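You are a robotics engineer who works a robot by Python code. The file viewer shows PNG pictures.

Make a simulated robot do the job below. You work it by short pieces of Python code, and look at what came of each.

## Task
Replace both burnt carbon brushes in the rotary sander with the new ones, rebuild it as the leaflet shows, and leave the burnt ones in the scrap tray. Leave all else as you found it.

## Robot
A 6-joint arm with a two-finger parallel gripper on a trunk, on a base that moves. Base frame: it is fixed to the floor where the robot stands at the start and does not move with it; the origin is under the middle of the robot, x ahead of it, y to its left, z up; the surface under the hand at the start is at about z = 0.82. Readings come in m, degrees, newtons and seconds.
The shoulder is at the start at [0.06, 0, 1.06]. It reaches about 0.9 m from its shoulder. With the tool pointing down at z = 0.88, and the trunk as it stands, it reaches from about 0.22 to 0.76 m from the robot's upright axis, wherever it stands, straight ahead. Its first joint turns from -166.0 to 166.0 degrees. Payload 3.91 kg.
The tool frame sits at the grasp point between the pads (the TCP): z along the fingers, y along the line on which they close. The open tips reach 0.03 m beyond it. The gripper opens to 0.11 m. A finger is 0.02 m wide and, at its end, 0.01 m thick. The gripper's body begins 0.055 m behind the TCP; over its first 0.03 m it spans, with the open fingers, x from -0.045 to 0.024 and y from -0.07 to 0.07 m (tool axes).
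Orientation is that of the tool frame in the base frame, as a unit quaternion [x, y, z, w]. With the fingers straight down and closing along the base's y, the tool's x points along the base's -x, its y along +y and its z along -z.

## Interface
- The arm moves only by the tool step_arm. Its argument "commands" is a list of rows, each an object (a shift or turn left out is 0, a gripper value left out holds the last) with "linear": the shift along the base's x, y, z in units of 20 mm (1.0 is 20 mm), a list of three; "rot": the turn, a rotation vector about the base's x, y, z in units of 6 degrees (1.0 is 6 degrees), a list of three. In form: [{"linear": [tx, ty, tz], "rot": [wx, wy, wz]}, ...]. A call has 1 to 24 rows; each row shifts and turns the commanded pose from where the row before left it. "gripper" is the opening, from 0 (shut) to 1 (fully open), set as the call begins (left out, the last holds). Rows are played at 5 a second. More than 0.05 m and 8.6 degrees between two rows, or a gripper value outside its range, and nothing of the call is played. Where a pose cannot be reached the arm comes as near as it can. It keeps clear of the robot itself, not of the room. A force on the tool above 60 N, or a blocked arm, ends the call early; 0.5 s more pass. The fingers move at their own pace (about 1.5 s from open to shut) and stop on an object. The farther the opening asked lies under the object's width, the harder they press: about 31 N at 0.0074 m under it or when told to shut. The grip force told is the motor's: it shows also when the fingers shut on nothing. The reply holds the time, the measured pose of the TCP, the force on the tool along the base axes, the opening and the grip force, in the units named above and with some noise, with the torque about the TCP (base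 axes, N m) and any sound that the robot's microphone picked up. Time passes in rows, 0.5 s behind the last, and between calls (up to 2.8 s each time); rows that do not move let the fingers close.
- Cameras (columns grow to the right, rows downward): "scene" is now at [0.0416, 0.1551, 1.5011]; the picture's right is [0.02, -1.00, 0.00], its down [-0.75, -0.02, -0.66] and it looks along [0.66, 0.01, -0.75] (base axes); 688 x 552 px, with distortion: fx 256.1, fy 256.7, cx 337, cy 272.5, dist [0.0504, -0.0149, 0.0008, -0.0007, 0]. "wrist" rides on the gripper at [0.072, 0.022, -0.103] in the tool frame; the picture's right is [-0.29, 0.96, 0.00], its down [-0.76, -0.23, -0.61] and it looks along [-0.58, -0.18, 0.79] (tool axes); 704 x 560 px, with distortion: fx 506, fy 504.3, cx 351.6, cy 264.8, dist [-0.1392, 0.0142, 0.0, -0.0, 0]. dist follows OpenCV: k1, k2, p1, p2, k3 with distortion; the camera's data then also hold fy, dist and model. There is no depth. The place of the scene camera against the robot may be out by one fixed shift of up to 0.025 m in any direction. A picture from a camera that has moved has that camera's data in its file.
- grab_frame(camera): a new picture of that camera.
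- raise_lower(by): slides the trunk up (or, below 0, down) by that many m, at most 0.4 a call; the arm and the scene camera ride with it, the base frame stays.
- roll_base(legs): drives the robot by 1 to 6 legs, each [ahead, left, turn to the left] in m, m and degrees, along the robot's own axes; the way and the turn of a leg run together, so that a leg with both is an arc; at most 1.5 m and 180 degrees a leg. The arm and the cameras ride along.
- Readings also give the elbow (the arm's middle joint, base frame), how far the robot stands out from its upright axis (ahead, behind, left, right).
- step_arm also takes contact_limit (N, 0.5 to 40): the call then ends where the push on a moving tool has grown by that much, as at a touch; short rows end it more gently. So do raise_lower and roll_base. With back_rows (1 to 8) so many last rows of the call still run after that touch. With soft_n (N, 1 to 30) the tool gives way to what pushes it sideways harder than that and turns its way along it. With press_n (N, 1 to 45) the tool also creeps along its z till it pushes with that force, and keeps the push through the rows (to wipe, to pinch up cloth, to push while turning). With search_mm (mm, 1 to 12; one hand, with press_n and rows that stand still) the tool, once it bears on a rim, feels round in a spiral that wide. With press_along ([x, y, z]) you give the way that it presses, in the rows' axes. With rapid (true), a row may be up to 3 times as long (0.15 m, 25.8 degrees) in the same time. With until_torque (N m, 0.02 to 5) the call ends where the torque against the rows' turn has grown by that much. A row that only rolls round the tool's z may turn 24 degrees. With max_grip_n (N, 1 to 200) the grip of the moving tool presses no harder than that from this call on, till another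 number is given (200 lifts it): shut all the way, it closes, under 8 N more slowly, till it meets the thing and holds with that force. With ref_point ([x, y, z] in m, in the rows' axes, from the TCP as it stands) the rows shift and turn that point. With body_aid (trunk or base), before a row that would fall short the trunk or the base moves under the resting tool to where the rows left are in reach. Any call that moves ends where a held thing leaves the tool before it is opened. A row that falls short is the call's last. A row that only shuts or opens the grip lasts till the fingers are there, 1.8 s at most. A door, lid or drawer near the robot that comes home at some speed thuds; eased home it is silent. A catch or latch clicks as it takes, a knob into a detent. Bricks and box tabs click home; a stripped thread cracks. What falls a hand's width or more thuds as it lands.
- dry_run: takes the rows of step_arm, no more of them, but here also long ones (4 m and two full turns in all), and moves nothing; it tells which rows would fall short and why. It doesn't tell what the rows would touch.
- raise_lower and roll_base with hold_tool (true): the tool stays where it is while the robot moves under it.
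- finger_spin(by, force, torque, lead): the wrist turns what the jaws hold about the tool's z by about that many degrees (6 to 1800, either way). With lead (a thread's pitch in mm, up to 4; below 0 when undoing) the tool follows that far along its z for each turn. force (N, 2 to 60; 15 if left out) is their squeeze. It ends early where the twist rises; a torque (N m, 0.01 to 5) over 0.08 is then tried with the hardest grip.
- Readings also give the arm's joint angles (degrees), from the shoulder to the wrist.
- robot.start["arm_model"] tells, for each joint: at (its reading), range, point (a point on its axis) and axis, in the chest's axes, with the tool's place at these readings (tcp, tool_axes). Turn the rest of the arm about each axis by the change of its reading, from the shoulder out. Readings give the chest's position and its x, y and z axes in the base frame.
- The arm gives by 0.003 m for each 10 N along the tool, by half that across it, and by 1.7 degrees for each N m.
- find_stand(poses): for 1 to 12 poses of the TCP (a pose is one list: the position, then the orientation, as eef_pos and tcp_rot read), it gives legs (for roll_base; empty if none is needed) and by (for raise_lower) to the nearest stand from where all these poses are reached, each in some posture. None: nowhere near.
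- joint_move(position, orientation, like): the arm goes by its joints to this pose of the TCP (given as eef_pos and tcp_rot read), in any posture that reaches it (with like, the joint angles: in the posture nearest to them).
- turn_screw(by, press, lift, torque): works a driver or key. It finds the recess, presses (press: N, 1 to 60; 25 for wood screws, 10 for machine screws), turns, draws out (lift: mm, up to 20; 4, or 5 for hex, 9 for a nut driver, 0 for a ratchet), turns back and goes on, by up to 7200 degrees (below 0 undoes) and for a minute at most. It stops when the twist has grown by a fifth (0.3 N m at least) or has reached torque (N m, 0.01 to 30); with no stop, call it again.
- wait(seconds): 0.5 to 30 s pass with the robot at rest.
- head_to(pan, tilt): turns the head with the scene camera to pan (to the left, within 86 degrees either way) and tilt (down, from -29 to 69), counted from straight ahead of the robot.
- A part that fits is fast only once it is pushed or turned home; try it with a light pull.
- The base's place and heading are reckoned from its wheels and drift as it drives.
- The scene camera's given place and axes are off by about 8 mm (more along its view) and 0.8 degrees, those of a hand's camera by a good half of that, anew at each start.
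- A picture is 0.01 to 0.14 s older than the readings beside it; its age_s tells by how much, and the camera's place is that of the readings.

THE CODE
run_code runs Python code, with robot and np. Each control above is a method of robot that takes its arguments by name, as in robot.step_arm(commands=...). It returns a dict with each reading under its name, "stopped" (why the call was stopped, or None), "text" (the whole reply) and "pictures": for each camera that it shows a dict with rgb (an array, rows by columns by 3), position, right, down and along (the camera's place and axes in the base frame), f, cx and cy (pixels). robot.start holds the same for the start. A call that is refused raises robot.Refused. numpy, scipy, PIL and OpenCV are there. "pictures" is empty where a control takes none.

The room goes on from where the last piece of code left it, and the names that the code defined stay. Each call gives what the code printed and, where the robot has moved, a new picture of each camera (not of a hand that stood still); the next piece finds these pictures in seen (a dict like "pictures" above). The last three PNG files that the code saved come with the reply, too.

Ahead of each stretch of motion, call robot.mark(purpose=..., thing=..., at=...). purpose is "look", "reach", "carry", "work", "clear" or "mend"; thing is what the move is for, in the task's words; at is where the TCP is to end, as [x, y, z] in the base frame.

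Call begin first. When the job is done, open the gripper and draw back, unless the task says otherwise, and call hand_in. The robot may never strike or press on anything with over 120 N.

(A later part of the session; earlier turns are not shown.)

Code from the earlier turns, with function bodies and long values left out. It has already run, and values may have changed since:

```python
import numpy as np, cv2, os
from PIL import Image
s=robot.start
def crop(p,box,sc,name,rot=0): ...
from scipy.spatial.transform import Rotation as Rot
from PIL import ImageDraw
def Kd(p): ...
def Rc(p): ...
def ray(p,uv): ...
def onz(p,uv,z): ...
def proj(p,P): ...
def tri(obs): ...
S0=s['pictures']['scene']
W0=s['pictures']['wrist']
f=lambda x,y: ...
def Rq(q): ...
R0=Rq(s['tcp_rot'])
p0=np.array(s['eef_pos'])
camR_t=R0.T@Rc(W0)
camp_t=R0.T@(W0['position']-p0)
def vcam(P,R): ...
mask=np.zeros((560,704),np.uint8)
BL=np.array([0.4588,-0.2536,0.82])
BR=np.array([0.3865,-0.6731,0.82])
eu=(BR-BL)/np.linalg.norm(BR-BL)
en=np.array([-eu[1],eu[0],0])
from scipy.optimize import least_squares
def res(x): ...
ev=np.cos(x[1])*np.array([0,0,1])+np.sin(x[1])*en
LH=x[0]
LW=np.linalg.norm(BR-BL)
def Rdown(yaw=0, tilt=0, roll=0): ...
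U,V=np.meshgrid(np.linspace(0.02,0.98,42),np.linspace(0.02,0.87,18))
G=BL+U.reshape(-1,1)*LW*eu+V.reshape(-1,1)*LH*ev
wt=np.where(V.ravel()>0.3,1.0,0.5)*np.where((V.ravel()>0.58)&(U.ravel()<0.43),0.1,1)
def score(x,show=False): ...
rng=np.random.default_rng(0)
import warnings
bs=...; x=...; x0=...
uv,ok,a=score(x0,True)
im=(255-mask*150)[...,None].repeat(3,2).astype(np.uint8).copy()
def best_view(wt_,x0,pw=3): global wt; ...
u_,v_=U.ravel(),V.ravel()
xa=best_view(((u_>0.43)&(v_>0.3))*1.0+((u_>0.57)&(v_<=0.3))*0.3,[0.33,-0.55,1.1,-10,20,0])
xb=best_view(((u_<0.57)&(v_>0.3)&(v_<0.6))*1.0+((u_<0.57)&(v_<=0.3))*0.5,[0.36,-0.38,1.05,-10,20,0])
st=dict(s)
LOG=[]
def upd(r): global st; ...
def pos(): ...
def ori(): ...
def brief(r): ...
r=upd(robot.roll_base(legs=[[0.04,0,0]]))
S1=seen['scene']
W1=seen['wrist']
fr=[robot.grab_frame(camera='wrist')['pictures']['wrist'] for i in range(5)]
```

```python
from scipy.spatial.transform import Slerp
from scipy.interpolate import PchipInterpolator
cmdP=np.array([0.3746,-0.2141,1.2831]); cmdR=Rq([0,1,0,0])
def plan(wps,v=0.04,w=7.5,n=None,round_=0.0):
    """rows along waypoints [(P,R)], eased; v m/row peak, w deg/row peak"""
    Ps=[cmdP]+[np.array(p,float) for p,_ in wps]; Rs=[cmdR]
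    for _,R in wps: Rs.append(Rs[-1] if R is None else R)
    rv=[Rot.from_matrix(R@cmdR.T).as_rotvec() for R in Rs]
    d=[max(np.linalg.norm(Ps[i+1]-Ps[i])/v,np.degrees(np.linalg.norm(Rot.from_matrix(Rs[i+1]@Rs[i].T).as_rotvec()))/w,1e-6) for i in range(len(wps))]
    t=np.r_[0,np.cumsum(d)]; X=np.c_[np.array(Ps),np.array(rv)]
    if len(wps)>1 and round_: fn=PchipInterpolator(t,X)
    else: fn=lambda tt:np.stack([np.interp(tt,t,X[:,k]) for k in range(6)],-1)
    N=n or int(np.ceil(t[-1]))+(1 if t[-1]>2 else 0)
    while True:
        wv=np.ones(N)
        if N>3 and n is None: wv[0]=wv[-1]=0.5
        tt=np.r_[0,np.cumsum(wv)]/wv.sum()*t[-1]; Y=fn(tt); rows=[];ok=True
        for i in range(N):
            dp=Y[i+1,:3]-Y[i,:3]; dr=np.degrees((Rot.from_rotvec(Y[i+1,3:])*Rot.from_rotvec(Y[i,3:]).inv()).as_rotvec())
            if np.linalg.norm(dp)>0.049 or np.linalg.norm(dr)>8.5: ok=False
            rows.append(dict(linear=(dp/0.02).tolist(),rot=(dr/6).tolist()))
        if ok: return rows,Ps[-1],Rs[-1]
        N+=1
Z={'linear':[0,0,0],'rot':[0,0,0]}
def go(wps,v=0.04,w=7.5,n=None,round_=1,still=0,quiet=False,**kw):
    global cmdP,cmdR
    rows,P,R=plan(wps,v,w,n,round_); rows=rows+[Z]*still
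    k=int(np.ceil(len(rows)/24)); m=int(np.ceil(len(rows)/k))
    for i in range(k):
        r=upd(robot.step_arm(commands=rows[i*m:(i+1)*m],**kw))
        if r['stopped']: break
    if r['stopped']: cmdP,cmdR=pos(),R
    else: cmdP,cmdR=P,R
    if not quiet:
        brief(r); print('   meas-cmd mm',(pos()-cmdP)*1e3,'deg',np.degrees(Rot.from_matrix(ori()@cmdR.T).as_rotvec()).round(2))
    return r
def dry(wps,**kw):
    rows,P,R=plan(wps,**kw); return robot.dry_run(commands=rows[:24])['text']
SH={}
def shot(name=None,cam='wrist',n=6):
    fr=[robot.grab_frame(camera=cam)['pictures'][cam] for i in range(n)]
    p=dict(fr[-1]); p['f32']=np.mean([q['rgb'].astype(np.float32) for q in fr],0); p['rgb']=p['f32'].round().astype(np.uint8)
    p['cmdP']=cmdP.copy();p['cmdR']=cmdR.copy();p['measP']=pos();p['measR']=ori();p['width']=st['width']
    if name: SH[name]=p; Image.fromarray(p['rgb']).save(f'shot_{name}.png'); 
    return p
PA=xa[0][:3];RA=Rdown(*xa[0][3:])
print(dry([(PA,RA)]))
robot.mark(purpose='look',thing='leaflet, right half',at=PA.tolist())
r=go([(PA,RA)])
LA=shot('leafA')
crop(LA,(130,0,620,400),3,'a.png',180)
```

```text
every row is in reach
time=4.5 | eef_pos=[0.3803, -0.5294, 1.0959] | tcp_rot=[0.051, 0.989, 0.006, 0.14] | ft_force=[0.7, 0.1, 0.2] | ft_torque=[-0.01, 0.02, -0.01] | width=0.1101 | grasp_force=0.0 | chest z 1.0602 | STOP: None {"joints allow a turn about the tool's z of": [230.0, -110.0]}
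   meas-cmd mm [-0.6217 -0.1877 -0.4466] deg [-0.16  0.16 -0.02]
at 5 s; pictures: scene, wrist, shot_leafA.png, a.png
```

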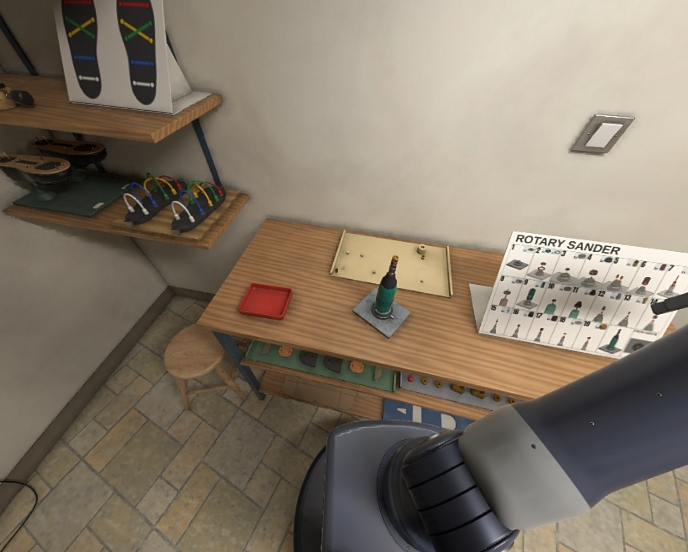

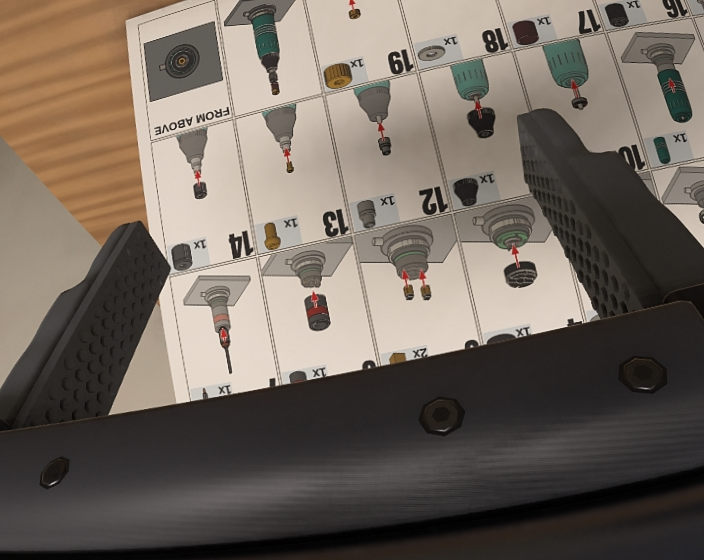

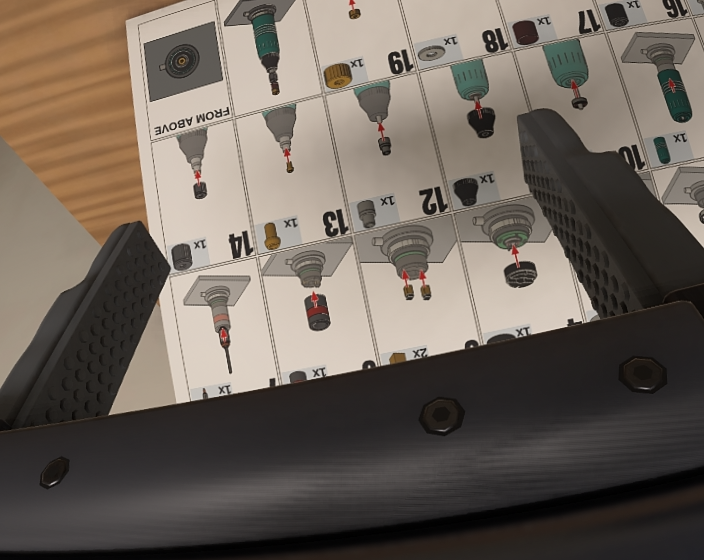

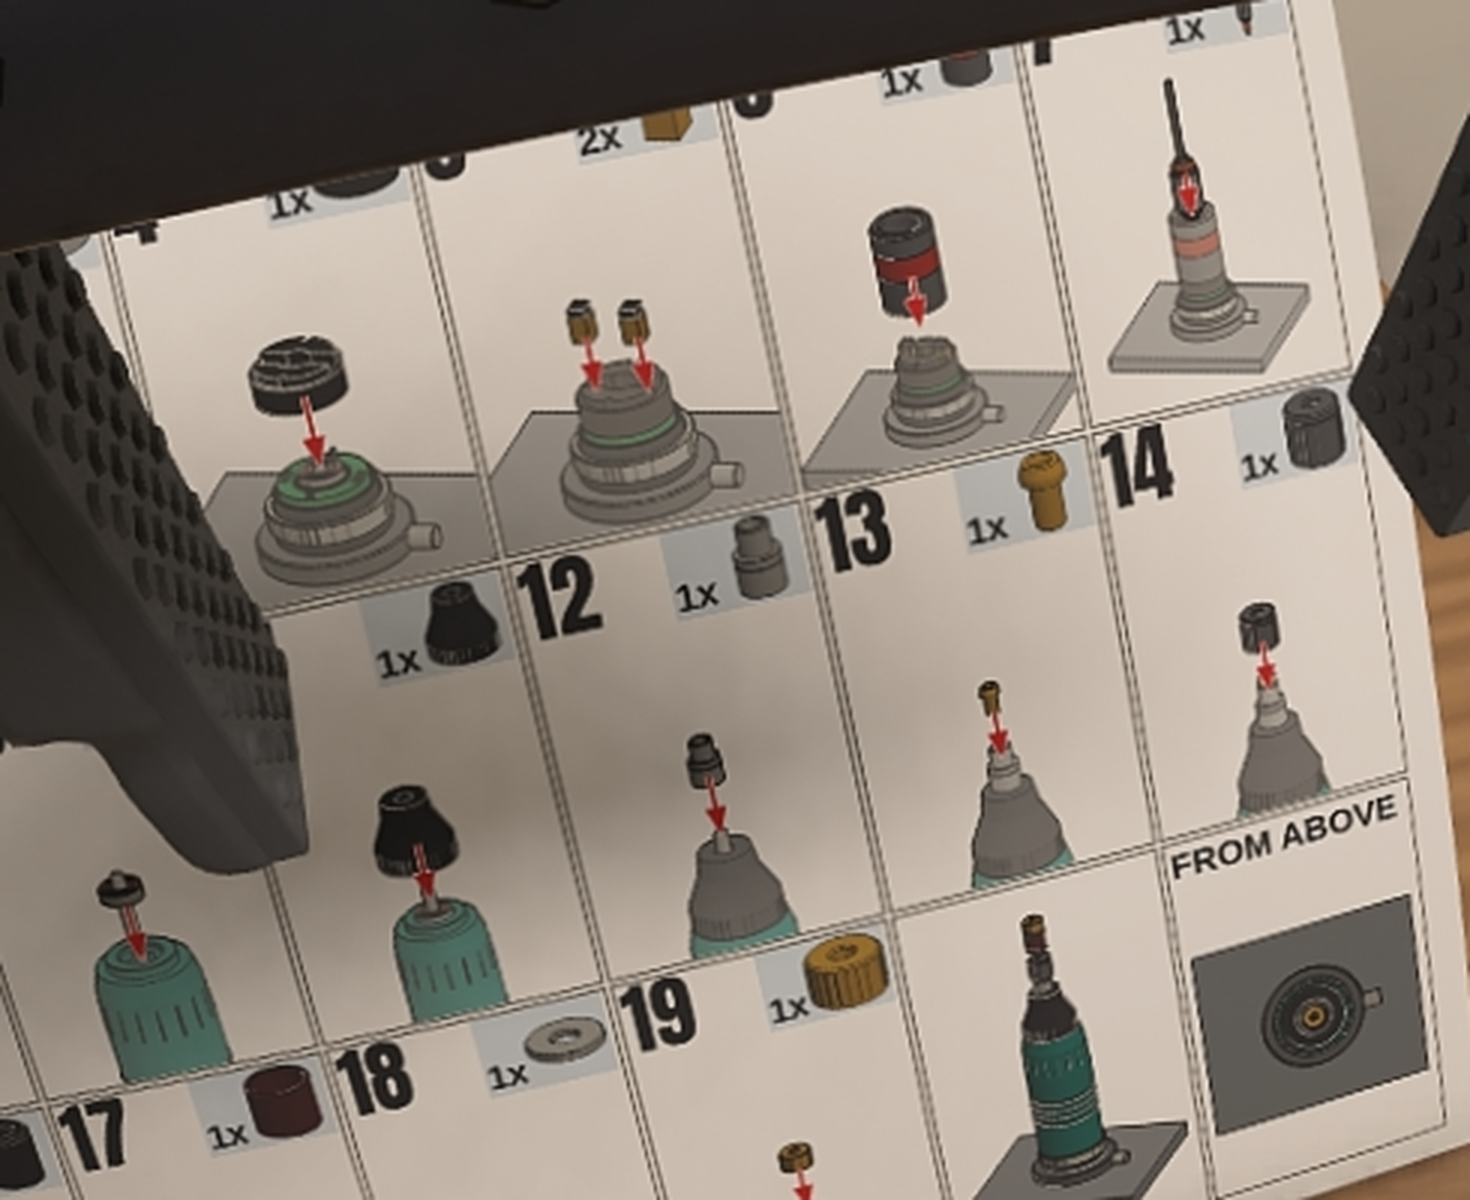

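```python
os.makedirs('shots',exist_ok=True)
def shot(name=None,cam='wrist',n=8):
    fr=[robot.grab_frame(camera=cam)['pictures'][cam] for i in range(n)]
    p=dict(fr[-1]); p['f32']=np.mean([q['rgb'].astype(np.float32) for q in fr],0); p['rgb']=p['f32'].round().astype(np.uint8)
    p['cmdP']=cmdP.copy();p['cmdR']=cmdR.copy();p['measP']=pos();p['measR']=ori();p['width']=st['width']
    if name: SH[name]=p; np.save(f'shots/{name}.npy',p['rgb'])
    return p
crop(LA,(610,15,704,175),8,'a.png',180)
crop(LA,(350,205,560,320),7,'b.png',180)
crop(W1,(60,75,345,230),5,'c.png',180)
```

```text
at 5 s; pictures: a.png, b.png, c.png
```

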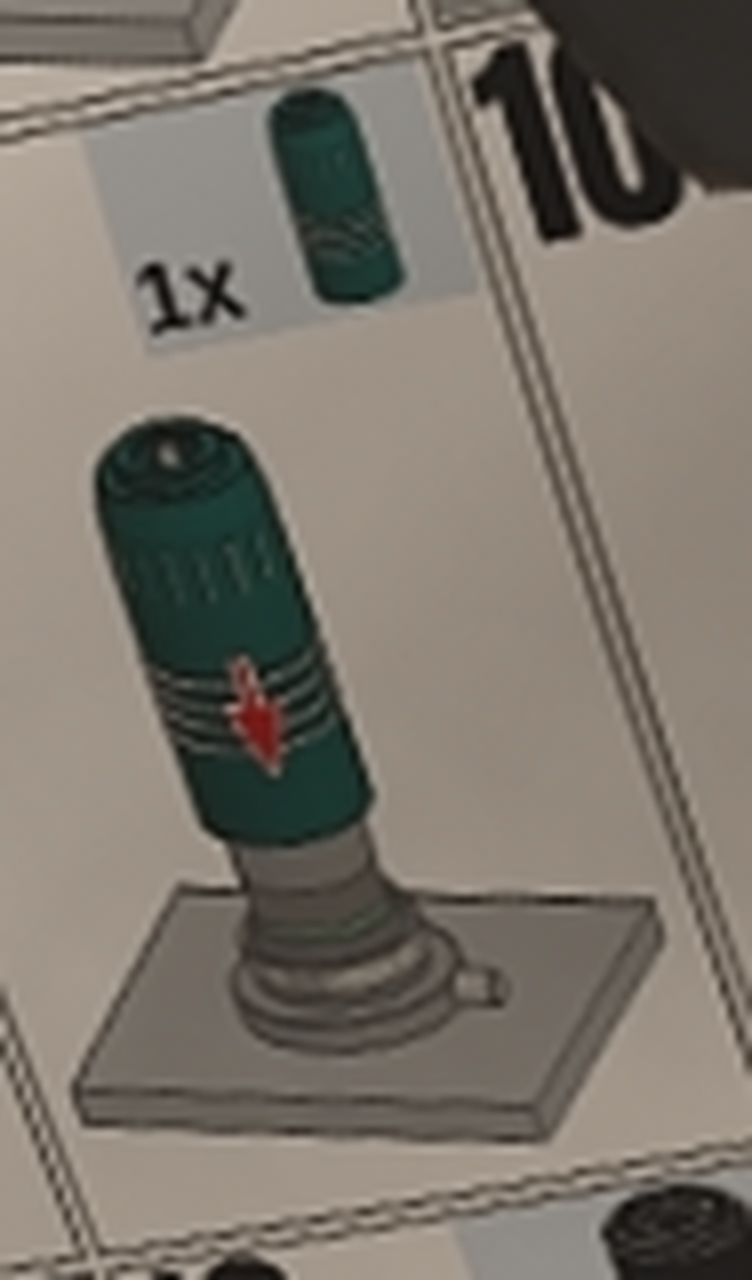

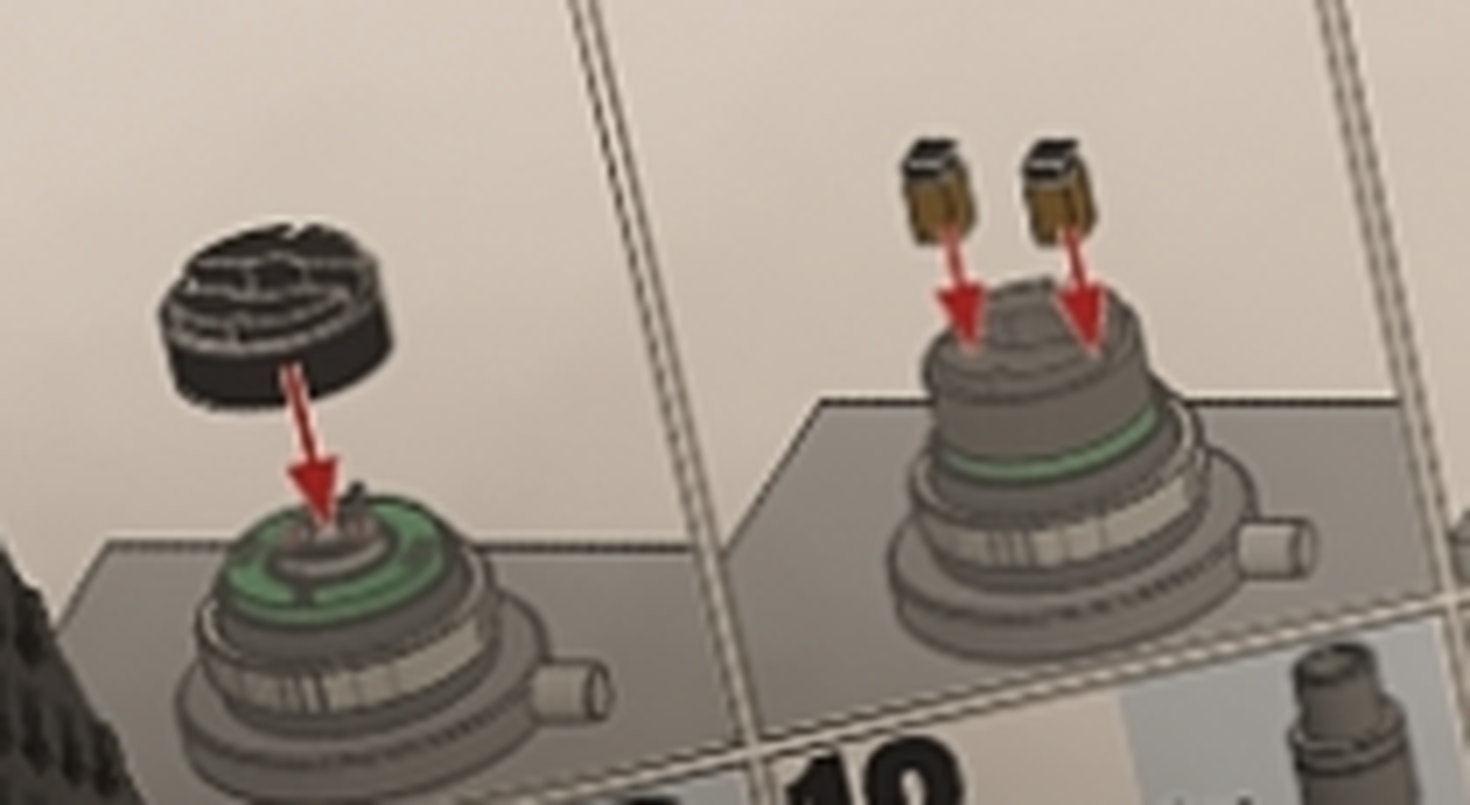

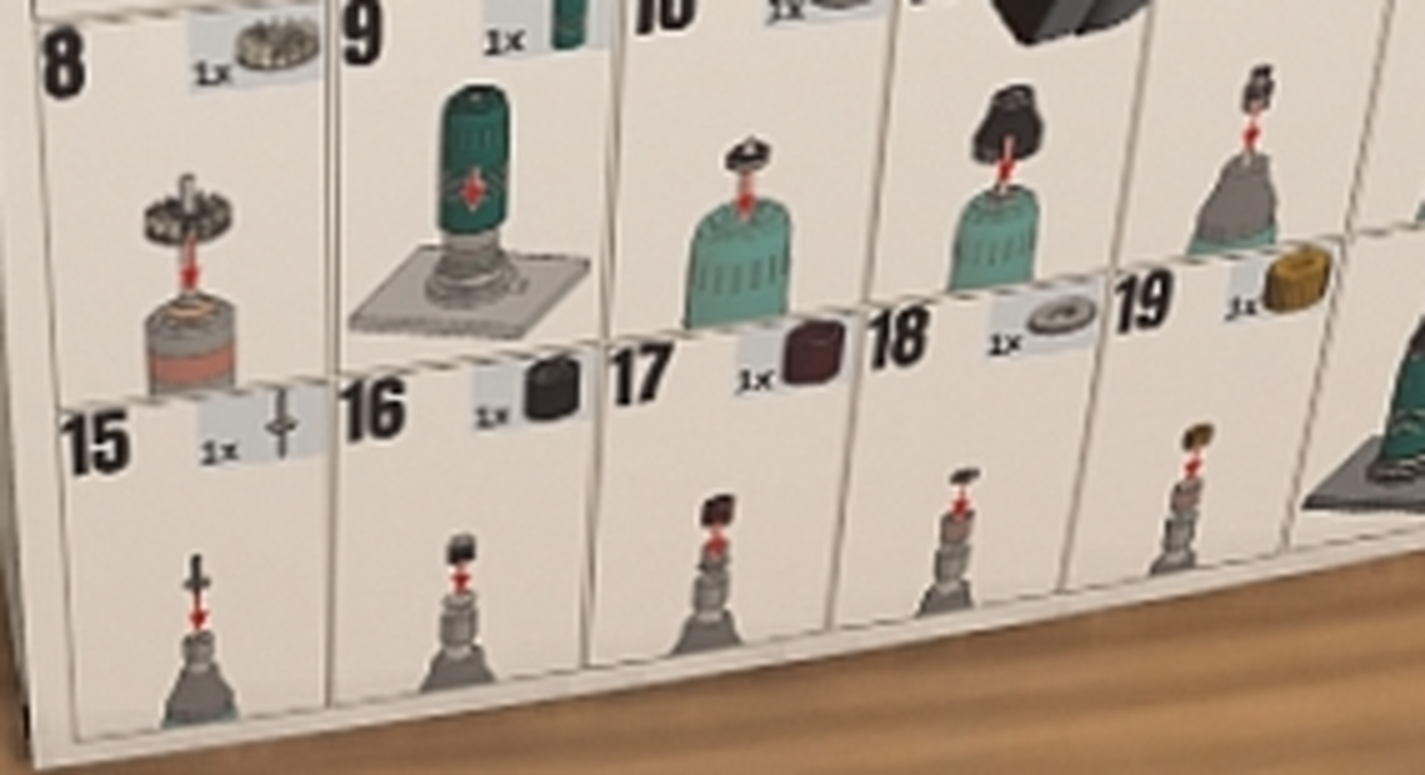

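```python
camp_t=np.array([0.072,0.022,-0.102])
AX=np.array([0.516,0.025])
def preview(P,R,name='a.png'):
    c=vcam(P,R); im=(255-mask*150)[...,None].repeat(3,2).astype(np.uint8).copy()
    def pts(X,col,r=2):
        for p_ in np.atleast_2d(proj(c,X)):
            if np.all(np.abs(p_)<2000): cv2.circle(im,(int(p_[0]),int(p_[1])),r,col,-1)
    pts([[*AX,z] for z in np.arange(0.83,1.061,0.01)],(255,0,0))
    M=np.array([[0.6613,0.1882],[0.5784,-0.2041],[0.812,-0.2503],[0.8982,0.1408]])
    pts([[*(M[i]+(M[(i+1)%4]-M[i])*t),0.825] for i in range(4) for t in np.linspace(0,1,15)],(0,150,0))
    pts([[0.6764,0.1718,.825],[0.759,-0.144,.825],[0.79,-0.146,.85],[0.7686,0.131,.825],[0.7568,0.0769,.825],[0.6947,0.15,.825],[0.6751,0.0395,.825],[0.642,-0.121,.825]],(0,0,255),4)
    Image.fromarray(im).save(name)
preview([0.46,-0.02,1.10],Rdown(20,16),'a.png')
preview([0.47,0.0,1.10],Rdown(10,14),'b.png')
preview([0.516,0.025,1.10],Rdown(0,0),'c.png')
```

```text
at 5 s; pictures: a.png, b.png, c.png
```

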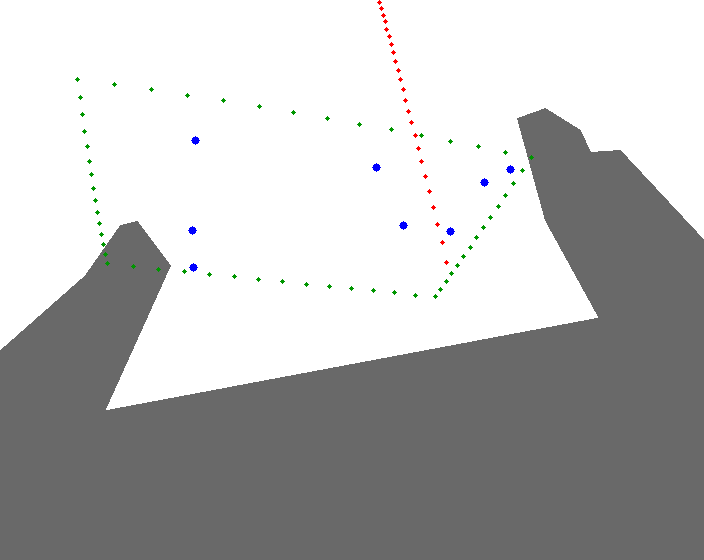

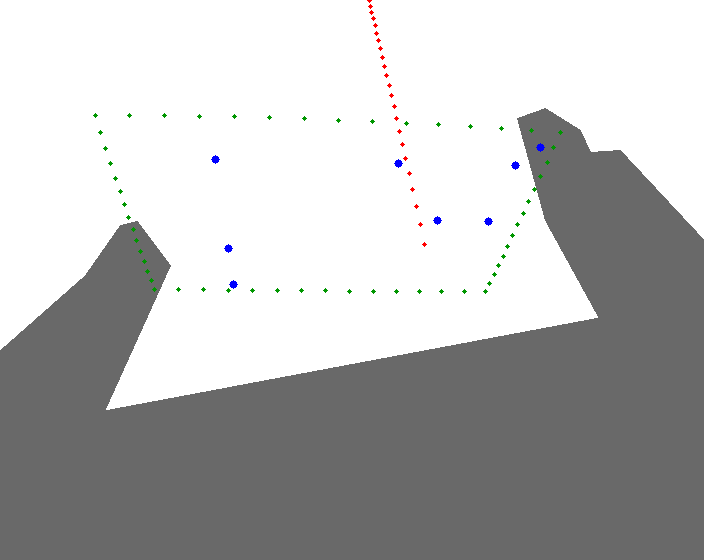

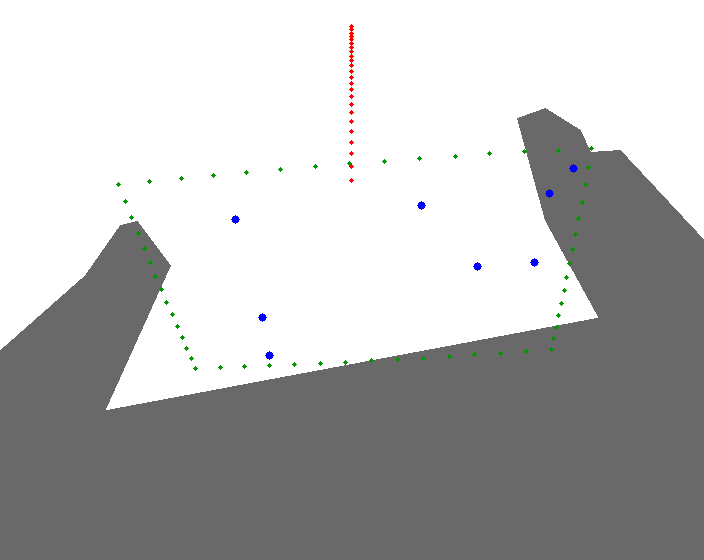

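```python
P=[0.455,-0.02,1.105];R=Rdown(20,16)
wp=[([0.42,-0.25,1.115],Rdown(8,16)),(P,R)]
print(dry(wp,round_=1))
robot.mark(purpose='reach',thing='head of the rotary sander',at=P)
r=go(wp)
A1=shot('in1')
crop(A1,(330,60,530,320),5,'a.png',180)
crop(A1,(60,60,560,320),3,'b.png',180)
```

```text
every row is in reach
time=8.4 | eef_pos=[0.4554, -0.0194, 1.1065] | tcp_rot=[-0.172, 0.976, 0.025, 0.135] | ft_force=[-0.6, 0.5, 0.1] | ft_torque=[0.01, 0.01, -0.01] | width=0.1101 | grasp_force=0.1 | chest z 1.0601 | STOP: None {"joints allow a turn about the tool's z of": [200.0, -140.0]}
   meas-cmd mm [0.4 0.6 1.5] deg [0.05 0.26 0.01]
at 8 s; pictures: scene, wrist, a.png, b.png
```

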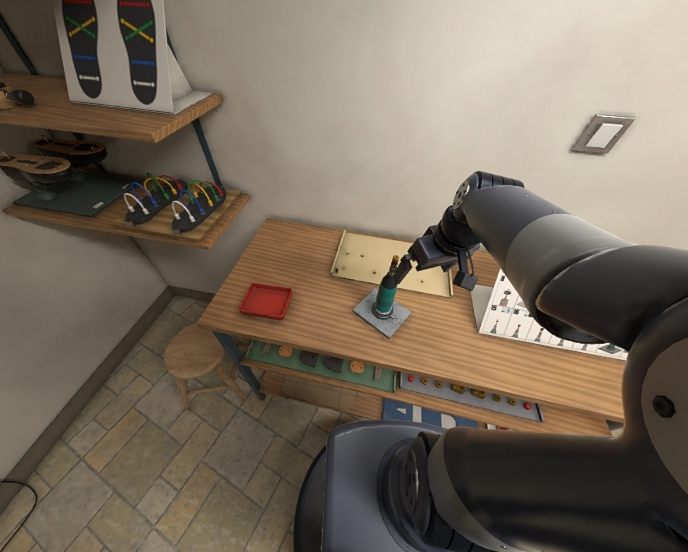

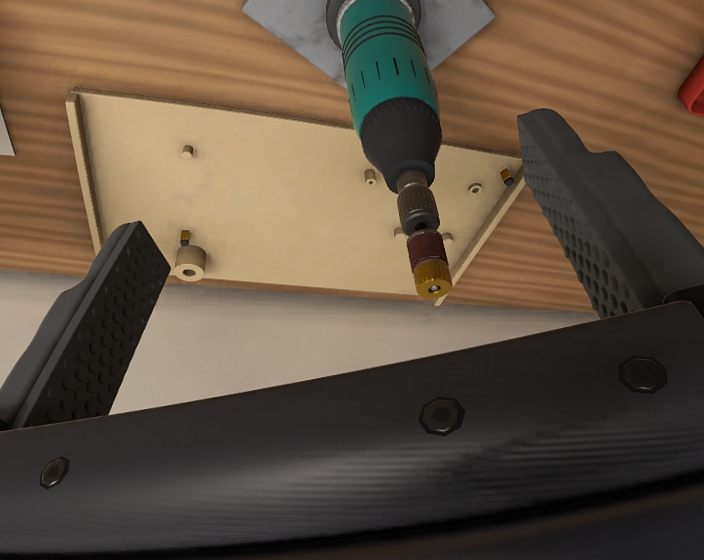

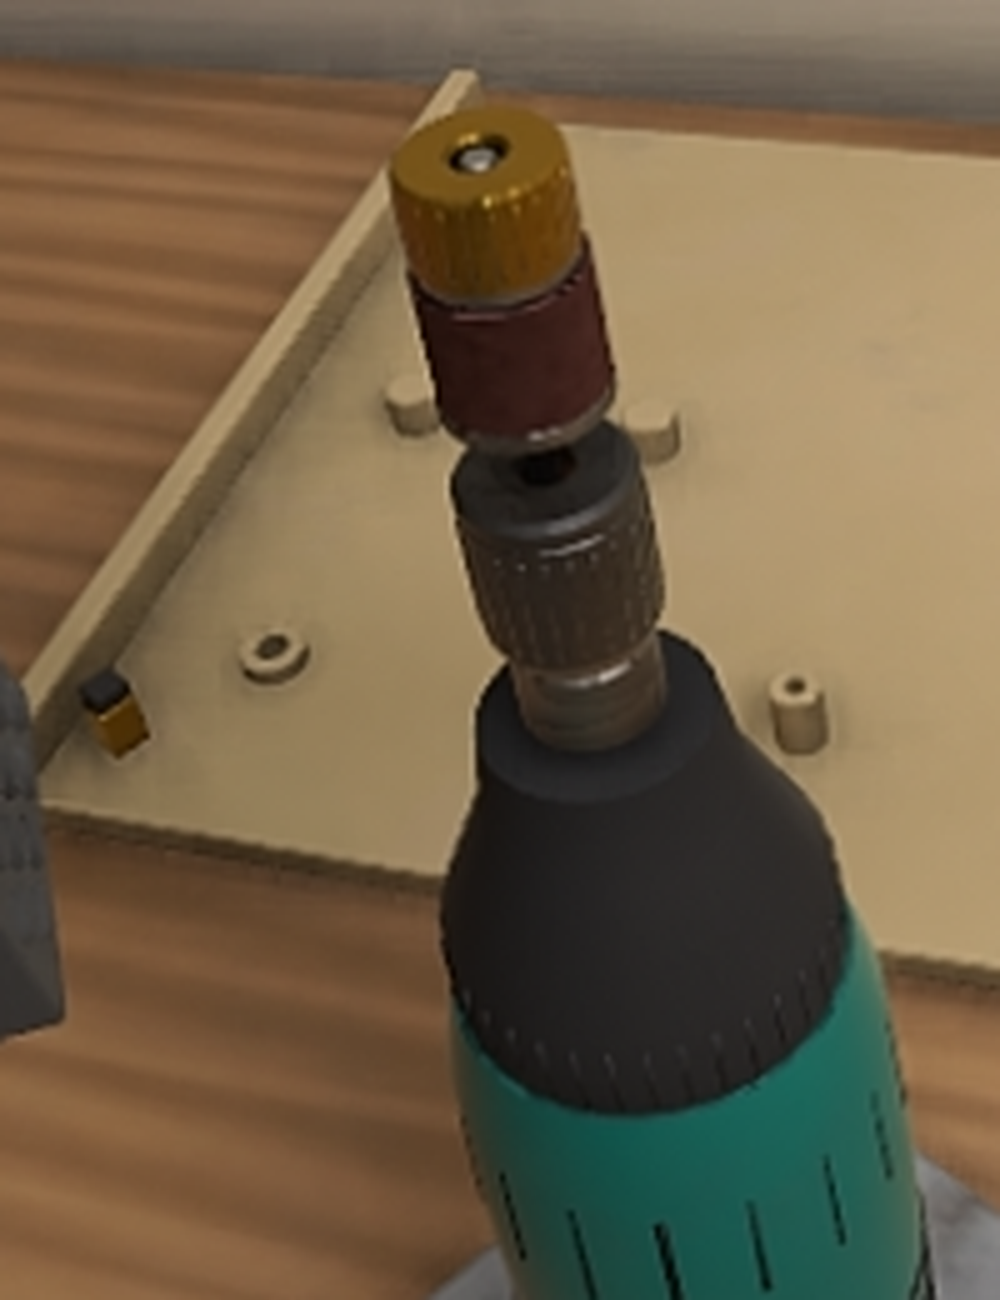

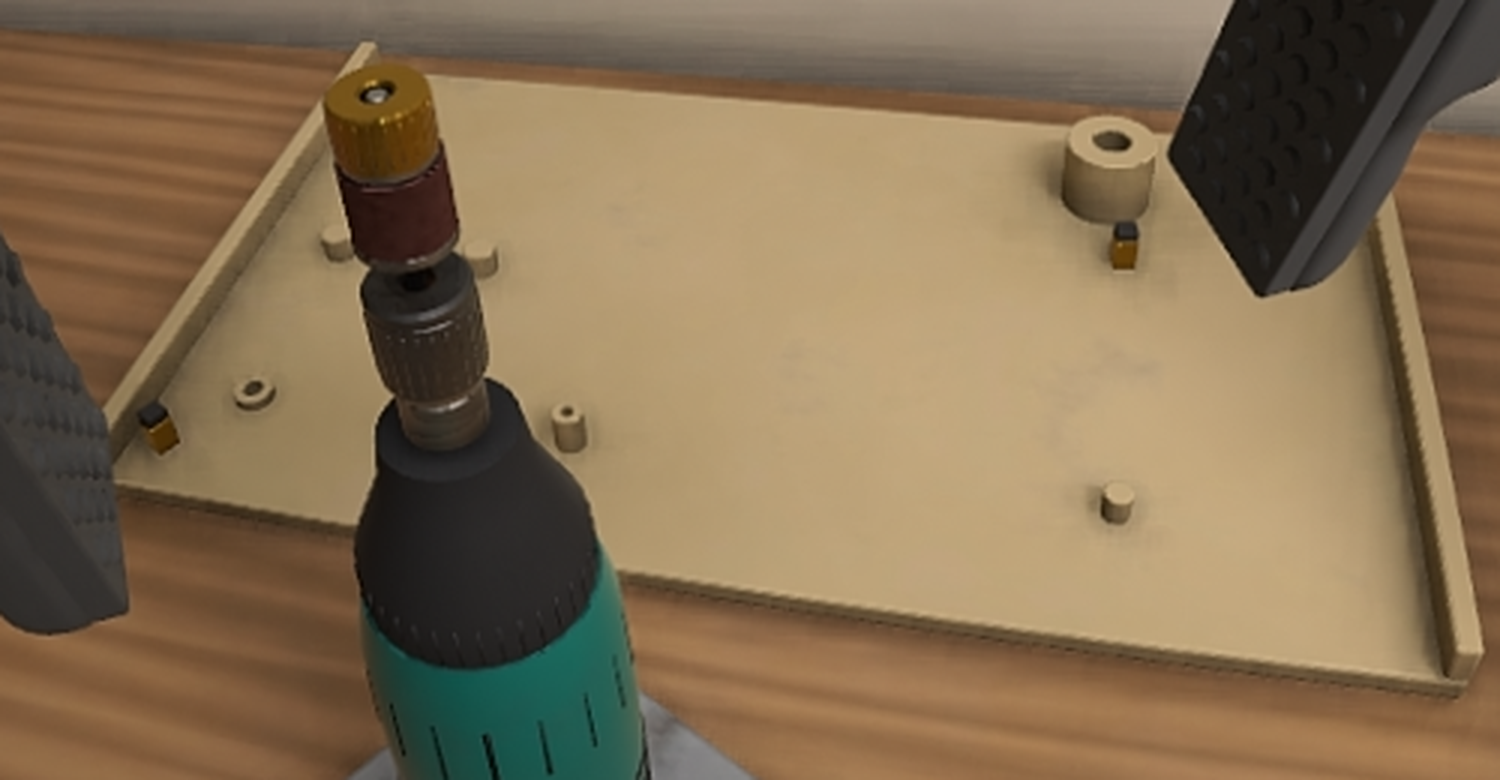

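```python
def ucrop(p,box,sc,name,gamma=1.0,marks=None,grid=10,lines=None):
    """unrotated crop with pixel-coordinate ticks"""
    a=p['f32'] if 'f32' in p else p['rgb'].astype(np.float32)
    x0,y0,x1,y1=box; x0=max(x0,0);y0=max(y0,0); a=a[y0:y1,x0:x1]
    a=cv2.resize(a,None,fx=sc,fy=sc,interpolation=cv2.INTER_CUBIC)
    a=(255*np.clip(a/255,0,1)**gamma).astype(np.uint8)
    im=Image.fromarray(a); d=ImageDraw.Draw(im)
    T=lambda u,v:((u-x0+.5)*sc-.5,(v-y0+.5)*sc-.5)
    if grid:
        for u in range((x0//grid+1)*grid,x1,grid):
            X=T(u,0)[0]; d.line([X,0,X,8],fill=(255,255,0)); d.text((X+2,8),str(u),fill=(255,255,0))
        for v in range((y0//grid+1)*grid,y1,grid):
            Y=T(0,v)[1]; d.line([0,Y,8,Y],fill=(255,255,0)); d.text((10,Y-5),str(v),fill=(255,255,0))
    for m in (marks if marks is not None else []):
        X,Y=T(*m[:2]); d.ellipse([X-2,Y-2,X+2,Y+2],outline=(0,255,255))
    for L in (lines or []):
        for m in L:
            X,Y=T(*m[:2]); d.point([X,Y],fill=(0,255,255)); d.point([X+1,Y],fill=(0,255,255))
    if name: im.save(name)
    return im
def tcam(R=None,t=None):
    R=camR_t if R is None else R; t=camp_t if t is None else t
    d=dict(W0); d.update(position=np.array(t),right=R[:,0],down=R[:,1],along=R[:,2]); return d
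fc=[[sx*0.01,sy*0.055,z] for sy in (-1,1) for sx in (1,-1) for z in (0.03,0.0,-0.02)]
uv=proj(tcam(),fc); print(np.c_[fc,uv])
ucrop(A1,(0,200,200,440),5,'a.png',0.6,uv)
ucrop(A1,(500,90,704,330),5,'b.png',0.6,uv)
for p in (W0,W1,LA,A1):
    Pm=p.get('cmdP');
    if Pm is not None: print(p['cmdR'].T@(p['position']-Pm), p['measR'].T@(p['position']-p['measP']), np.degrees(Rot.from_matrix(p['cmdR'].T@Rc(p)@camR_t.T).as_rotvec()))
```

```text
[[  0.01    -0.055    0.03   172.8265 215.4475]
 [  0.01    -0.055    0.     141.3968 275.4245]
 [  0.01    -0.055   -0.02   114.5627 328.3676]
 [ -0.01    -0.055    0.03   201.6467 264.1627]
 [ -0.01    -0.055    0.     177.6615 327.4616]
 [ -0.01    -0.055   -0.02   157.7446 381.718 ]
 [  0.01     0.055    0.03   531.8471 117.4704]
 [  0.01     0.055    0.     569.9645 166.2471]
 [  0.01     0.055   -0.02   604.8038 212.3477]
 [ -0.01     0.055    0.03   538.2922 179.192 ]
 [ -0.01     0.055    0.     573.3906 235.8119]
 [ -0.01     0.055   -0.02   604.0673 287.0106]]
[ 0.0728  0.0224 -0.1024] [ 0.0724  0.0223 -0.1025] [0.1705 0.1025 0.063 ]
[ 0.0731  0.0221 -0.1037] [ 0.0744  0.0219 -0.102 ] [-0.2001  0.2502  0.1477]
at 8 s; pictures: a.png, b.png
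```

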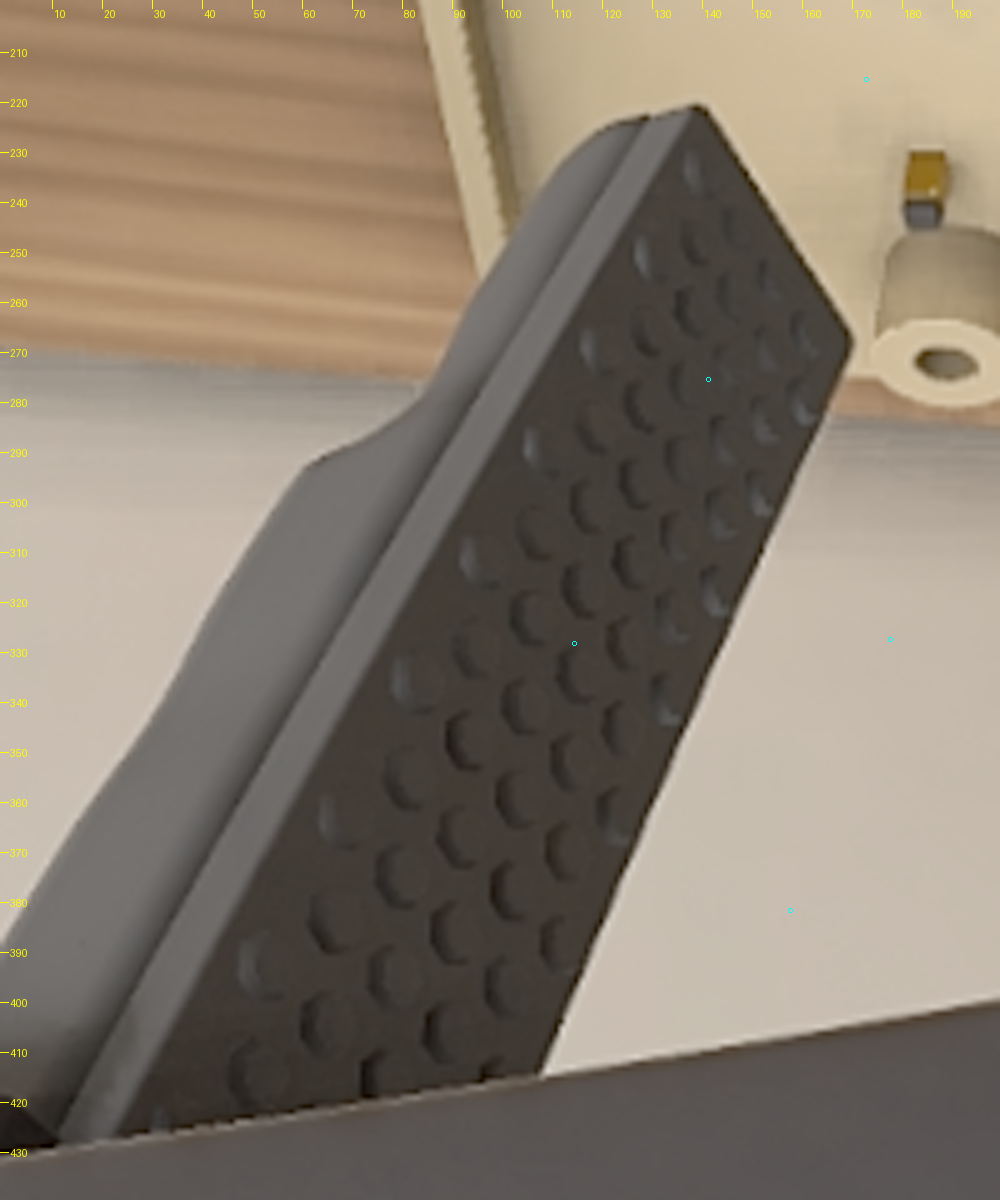

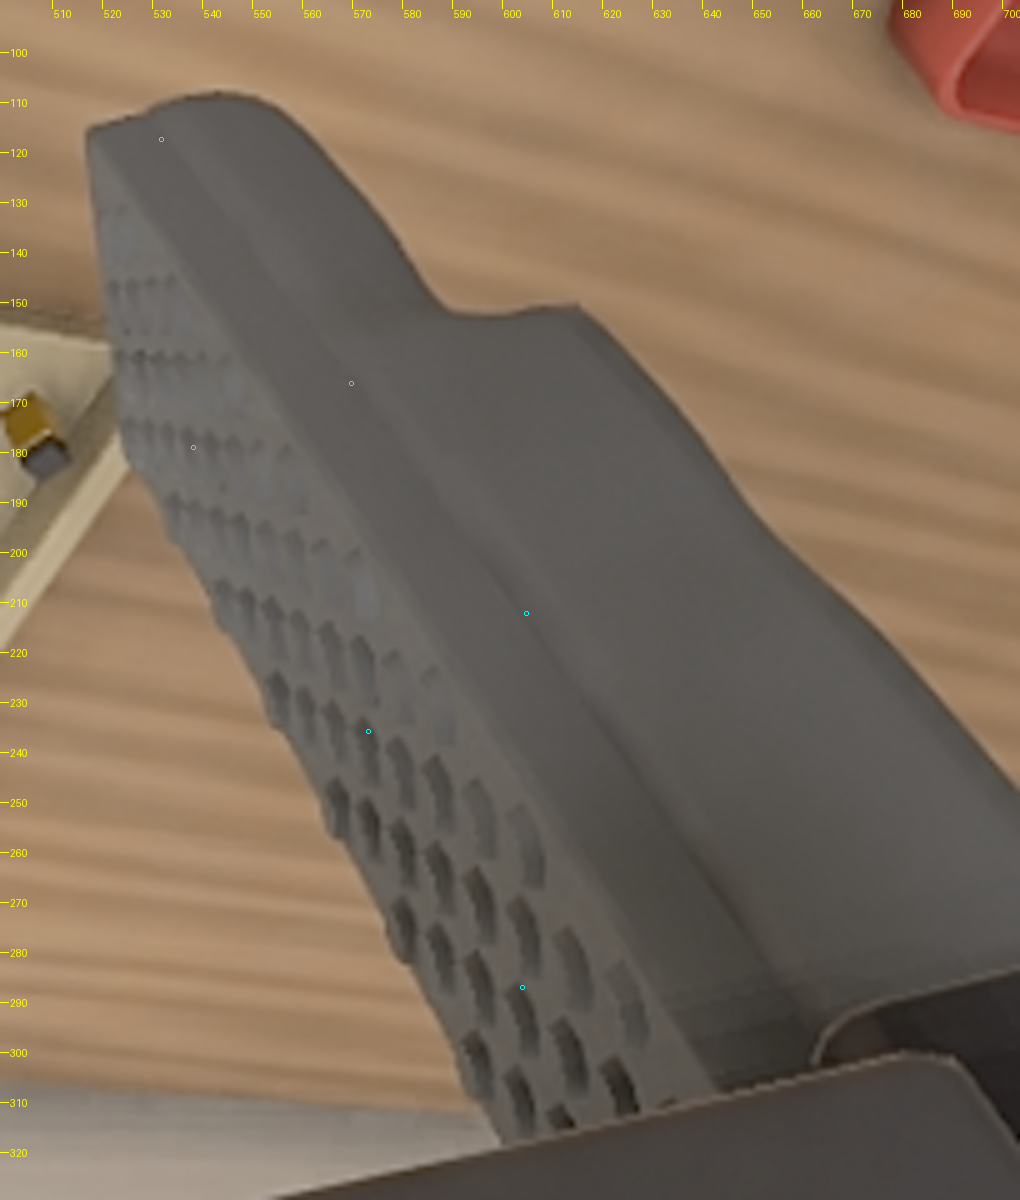

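```python
camR0=camR_t.copy(); camp0=np.array([0.072,0.022,-0.103])
def seg_res(c,uv,A,B):
    # pixel distance of uv from the projection of 3D line AB
    o,v=ray(c,uv); n=np.cross(A-o,B-o); n/=np.linalg.norm(n); return float(v@n)*506
FOBS=[dict(w=0.1101,corn={(-1,1):(140.3,220.3),(-1,-1):(170.3,267.7),(1,1):(516.8,115.5),(1,-1):(524,181)},edge={(-1,1):(22.4,427),(-1,-1):(107.3,414.5),(1,1):(643,307),(1,-1):(600,318)})]
def fing_res(c,dw,hx,zt):
    out=[]
    for o in FOBS:
        for (sy,sx),uv in o['corn'].items(): out+=list(proj(c,[sx*hx,sy*(o['w']/2+dw),zt])-uv)
        for (sy,sx),uv in o['edge'].items(): out.append(seg_res(c,uv,np.array([sx*hx,sy*(o['w']/2+dw),zt]),np.array([sx*hx,sy*(o['w']/2+dw),-0.02])))
    return np.array(out)
def f1(x):
    c=tcam(Rot.from_rotvec(x[3:6]).as_matrix()@camR0,camp0+x[:3])
    return np.r_[fing_res(c,x[6],0.01+x[7],0.03+x[8])/0.7,x[:3]/0.005,x[3:6]/np.radians(0.5),x[6]/0.0007,x[7]/0.0005,x[8]/0.001]
so=least_squares(f1,np.zeros(9),x_scale=0.001); x=so.x; print(x[:3]*1e3,np.degrees(x[3:6]),x[6:]*1e3); print(so.fun.round(2))
print(np.sqrt(np.diag(np.linalg.inv(so.jac.T@so.jac)))*1e3)
ucrop(A1,(55,80,255,290),6,'a.png',0.9)
ucrop(A1,(340,130,540,320),6,'b.png',0.9)
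ucrop(W1,(395,130,595,325),6,'c.png',0.9)
```

```text
[-4.1024  6.681   7.9752] [ 0.2675 -0.3845 -0.0972] [ 0.4817 -0.2918 -0.319 ]
[-0.6  -0.77  0.83  0.91 -0.23  1.58  0.23 -1.63 -0.34  0.28  0.58 -0.75 -0.82  1.34  1.6   0.54 -0.77 -0.19  0.69 -0.58 -0.32]
[0.8459 0.4999 1.7386 2.0294 2.9222 2.4053 0.6425 0.1399 0.9823]
at 8 s; pictures: a.png, b.png, c.png
```

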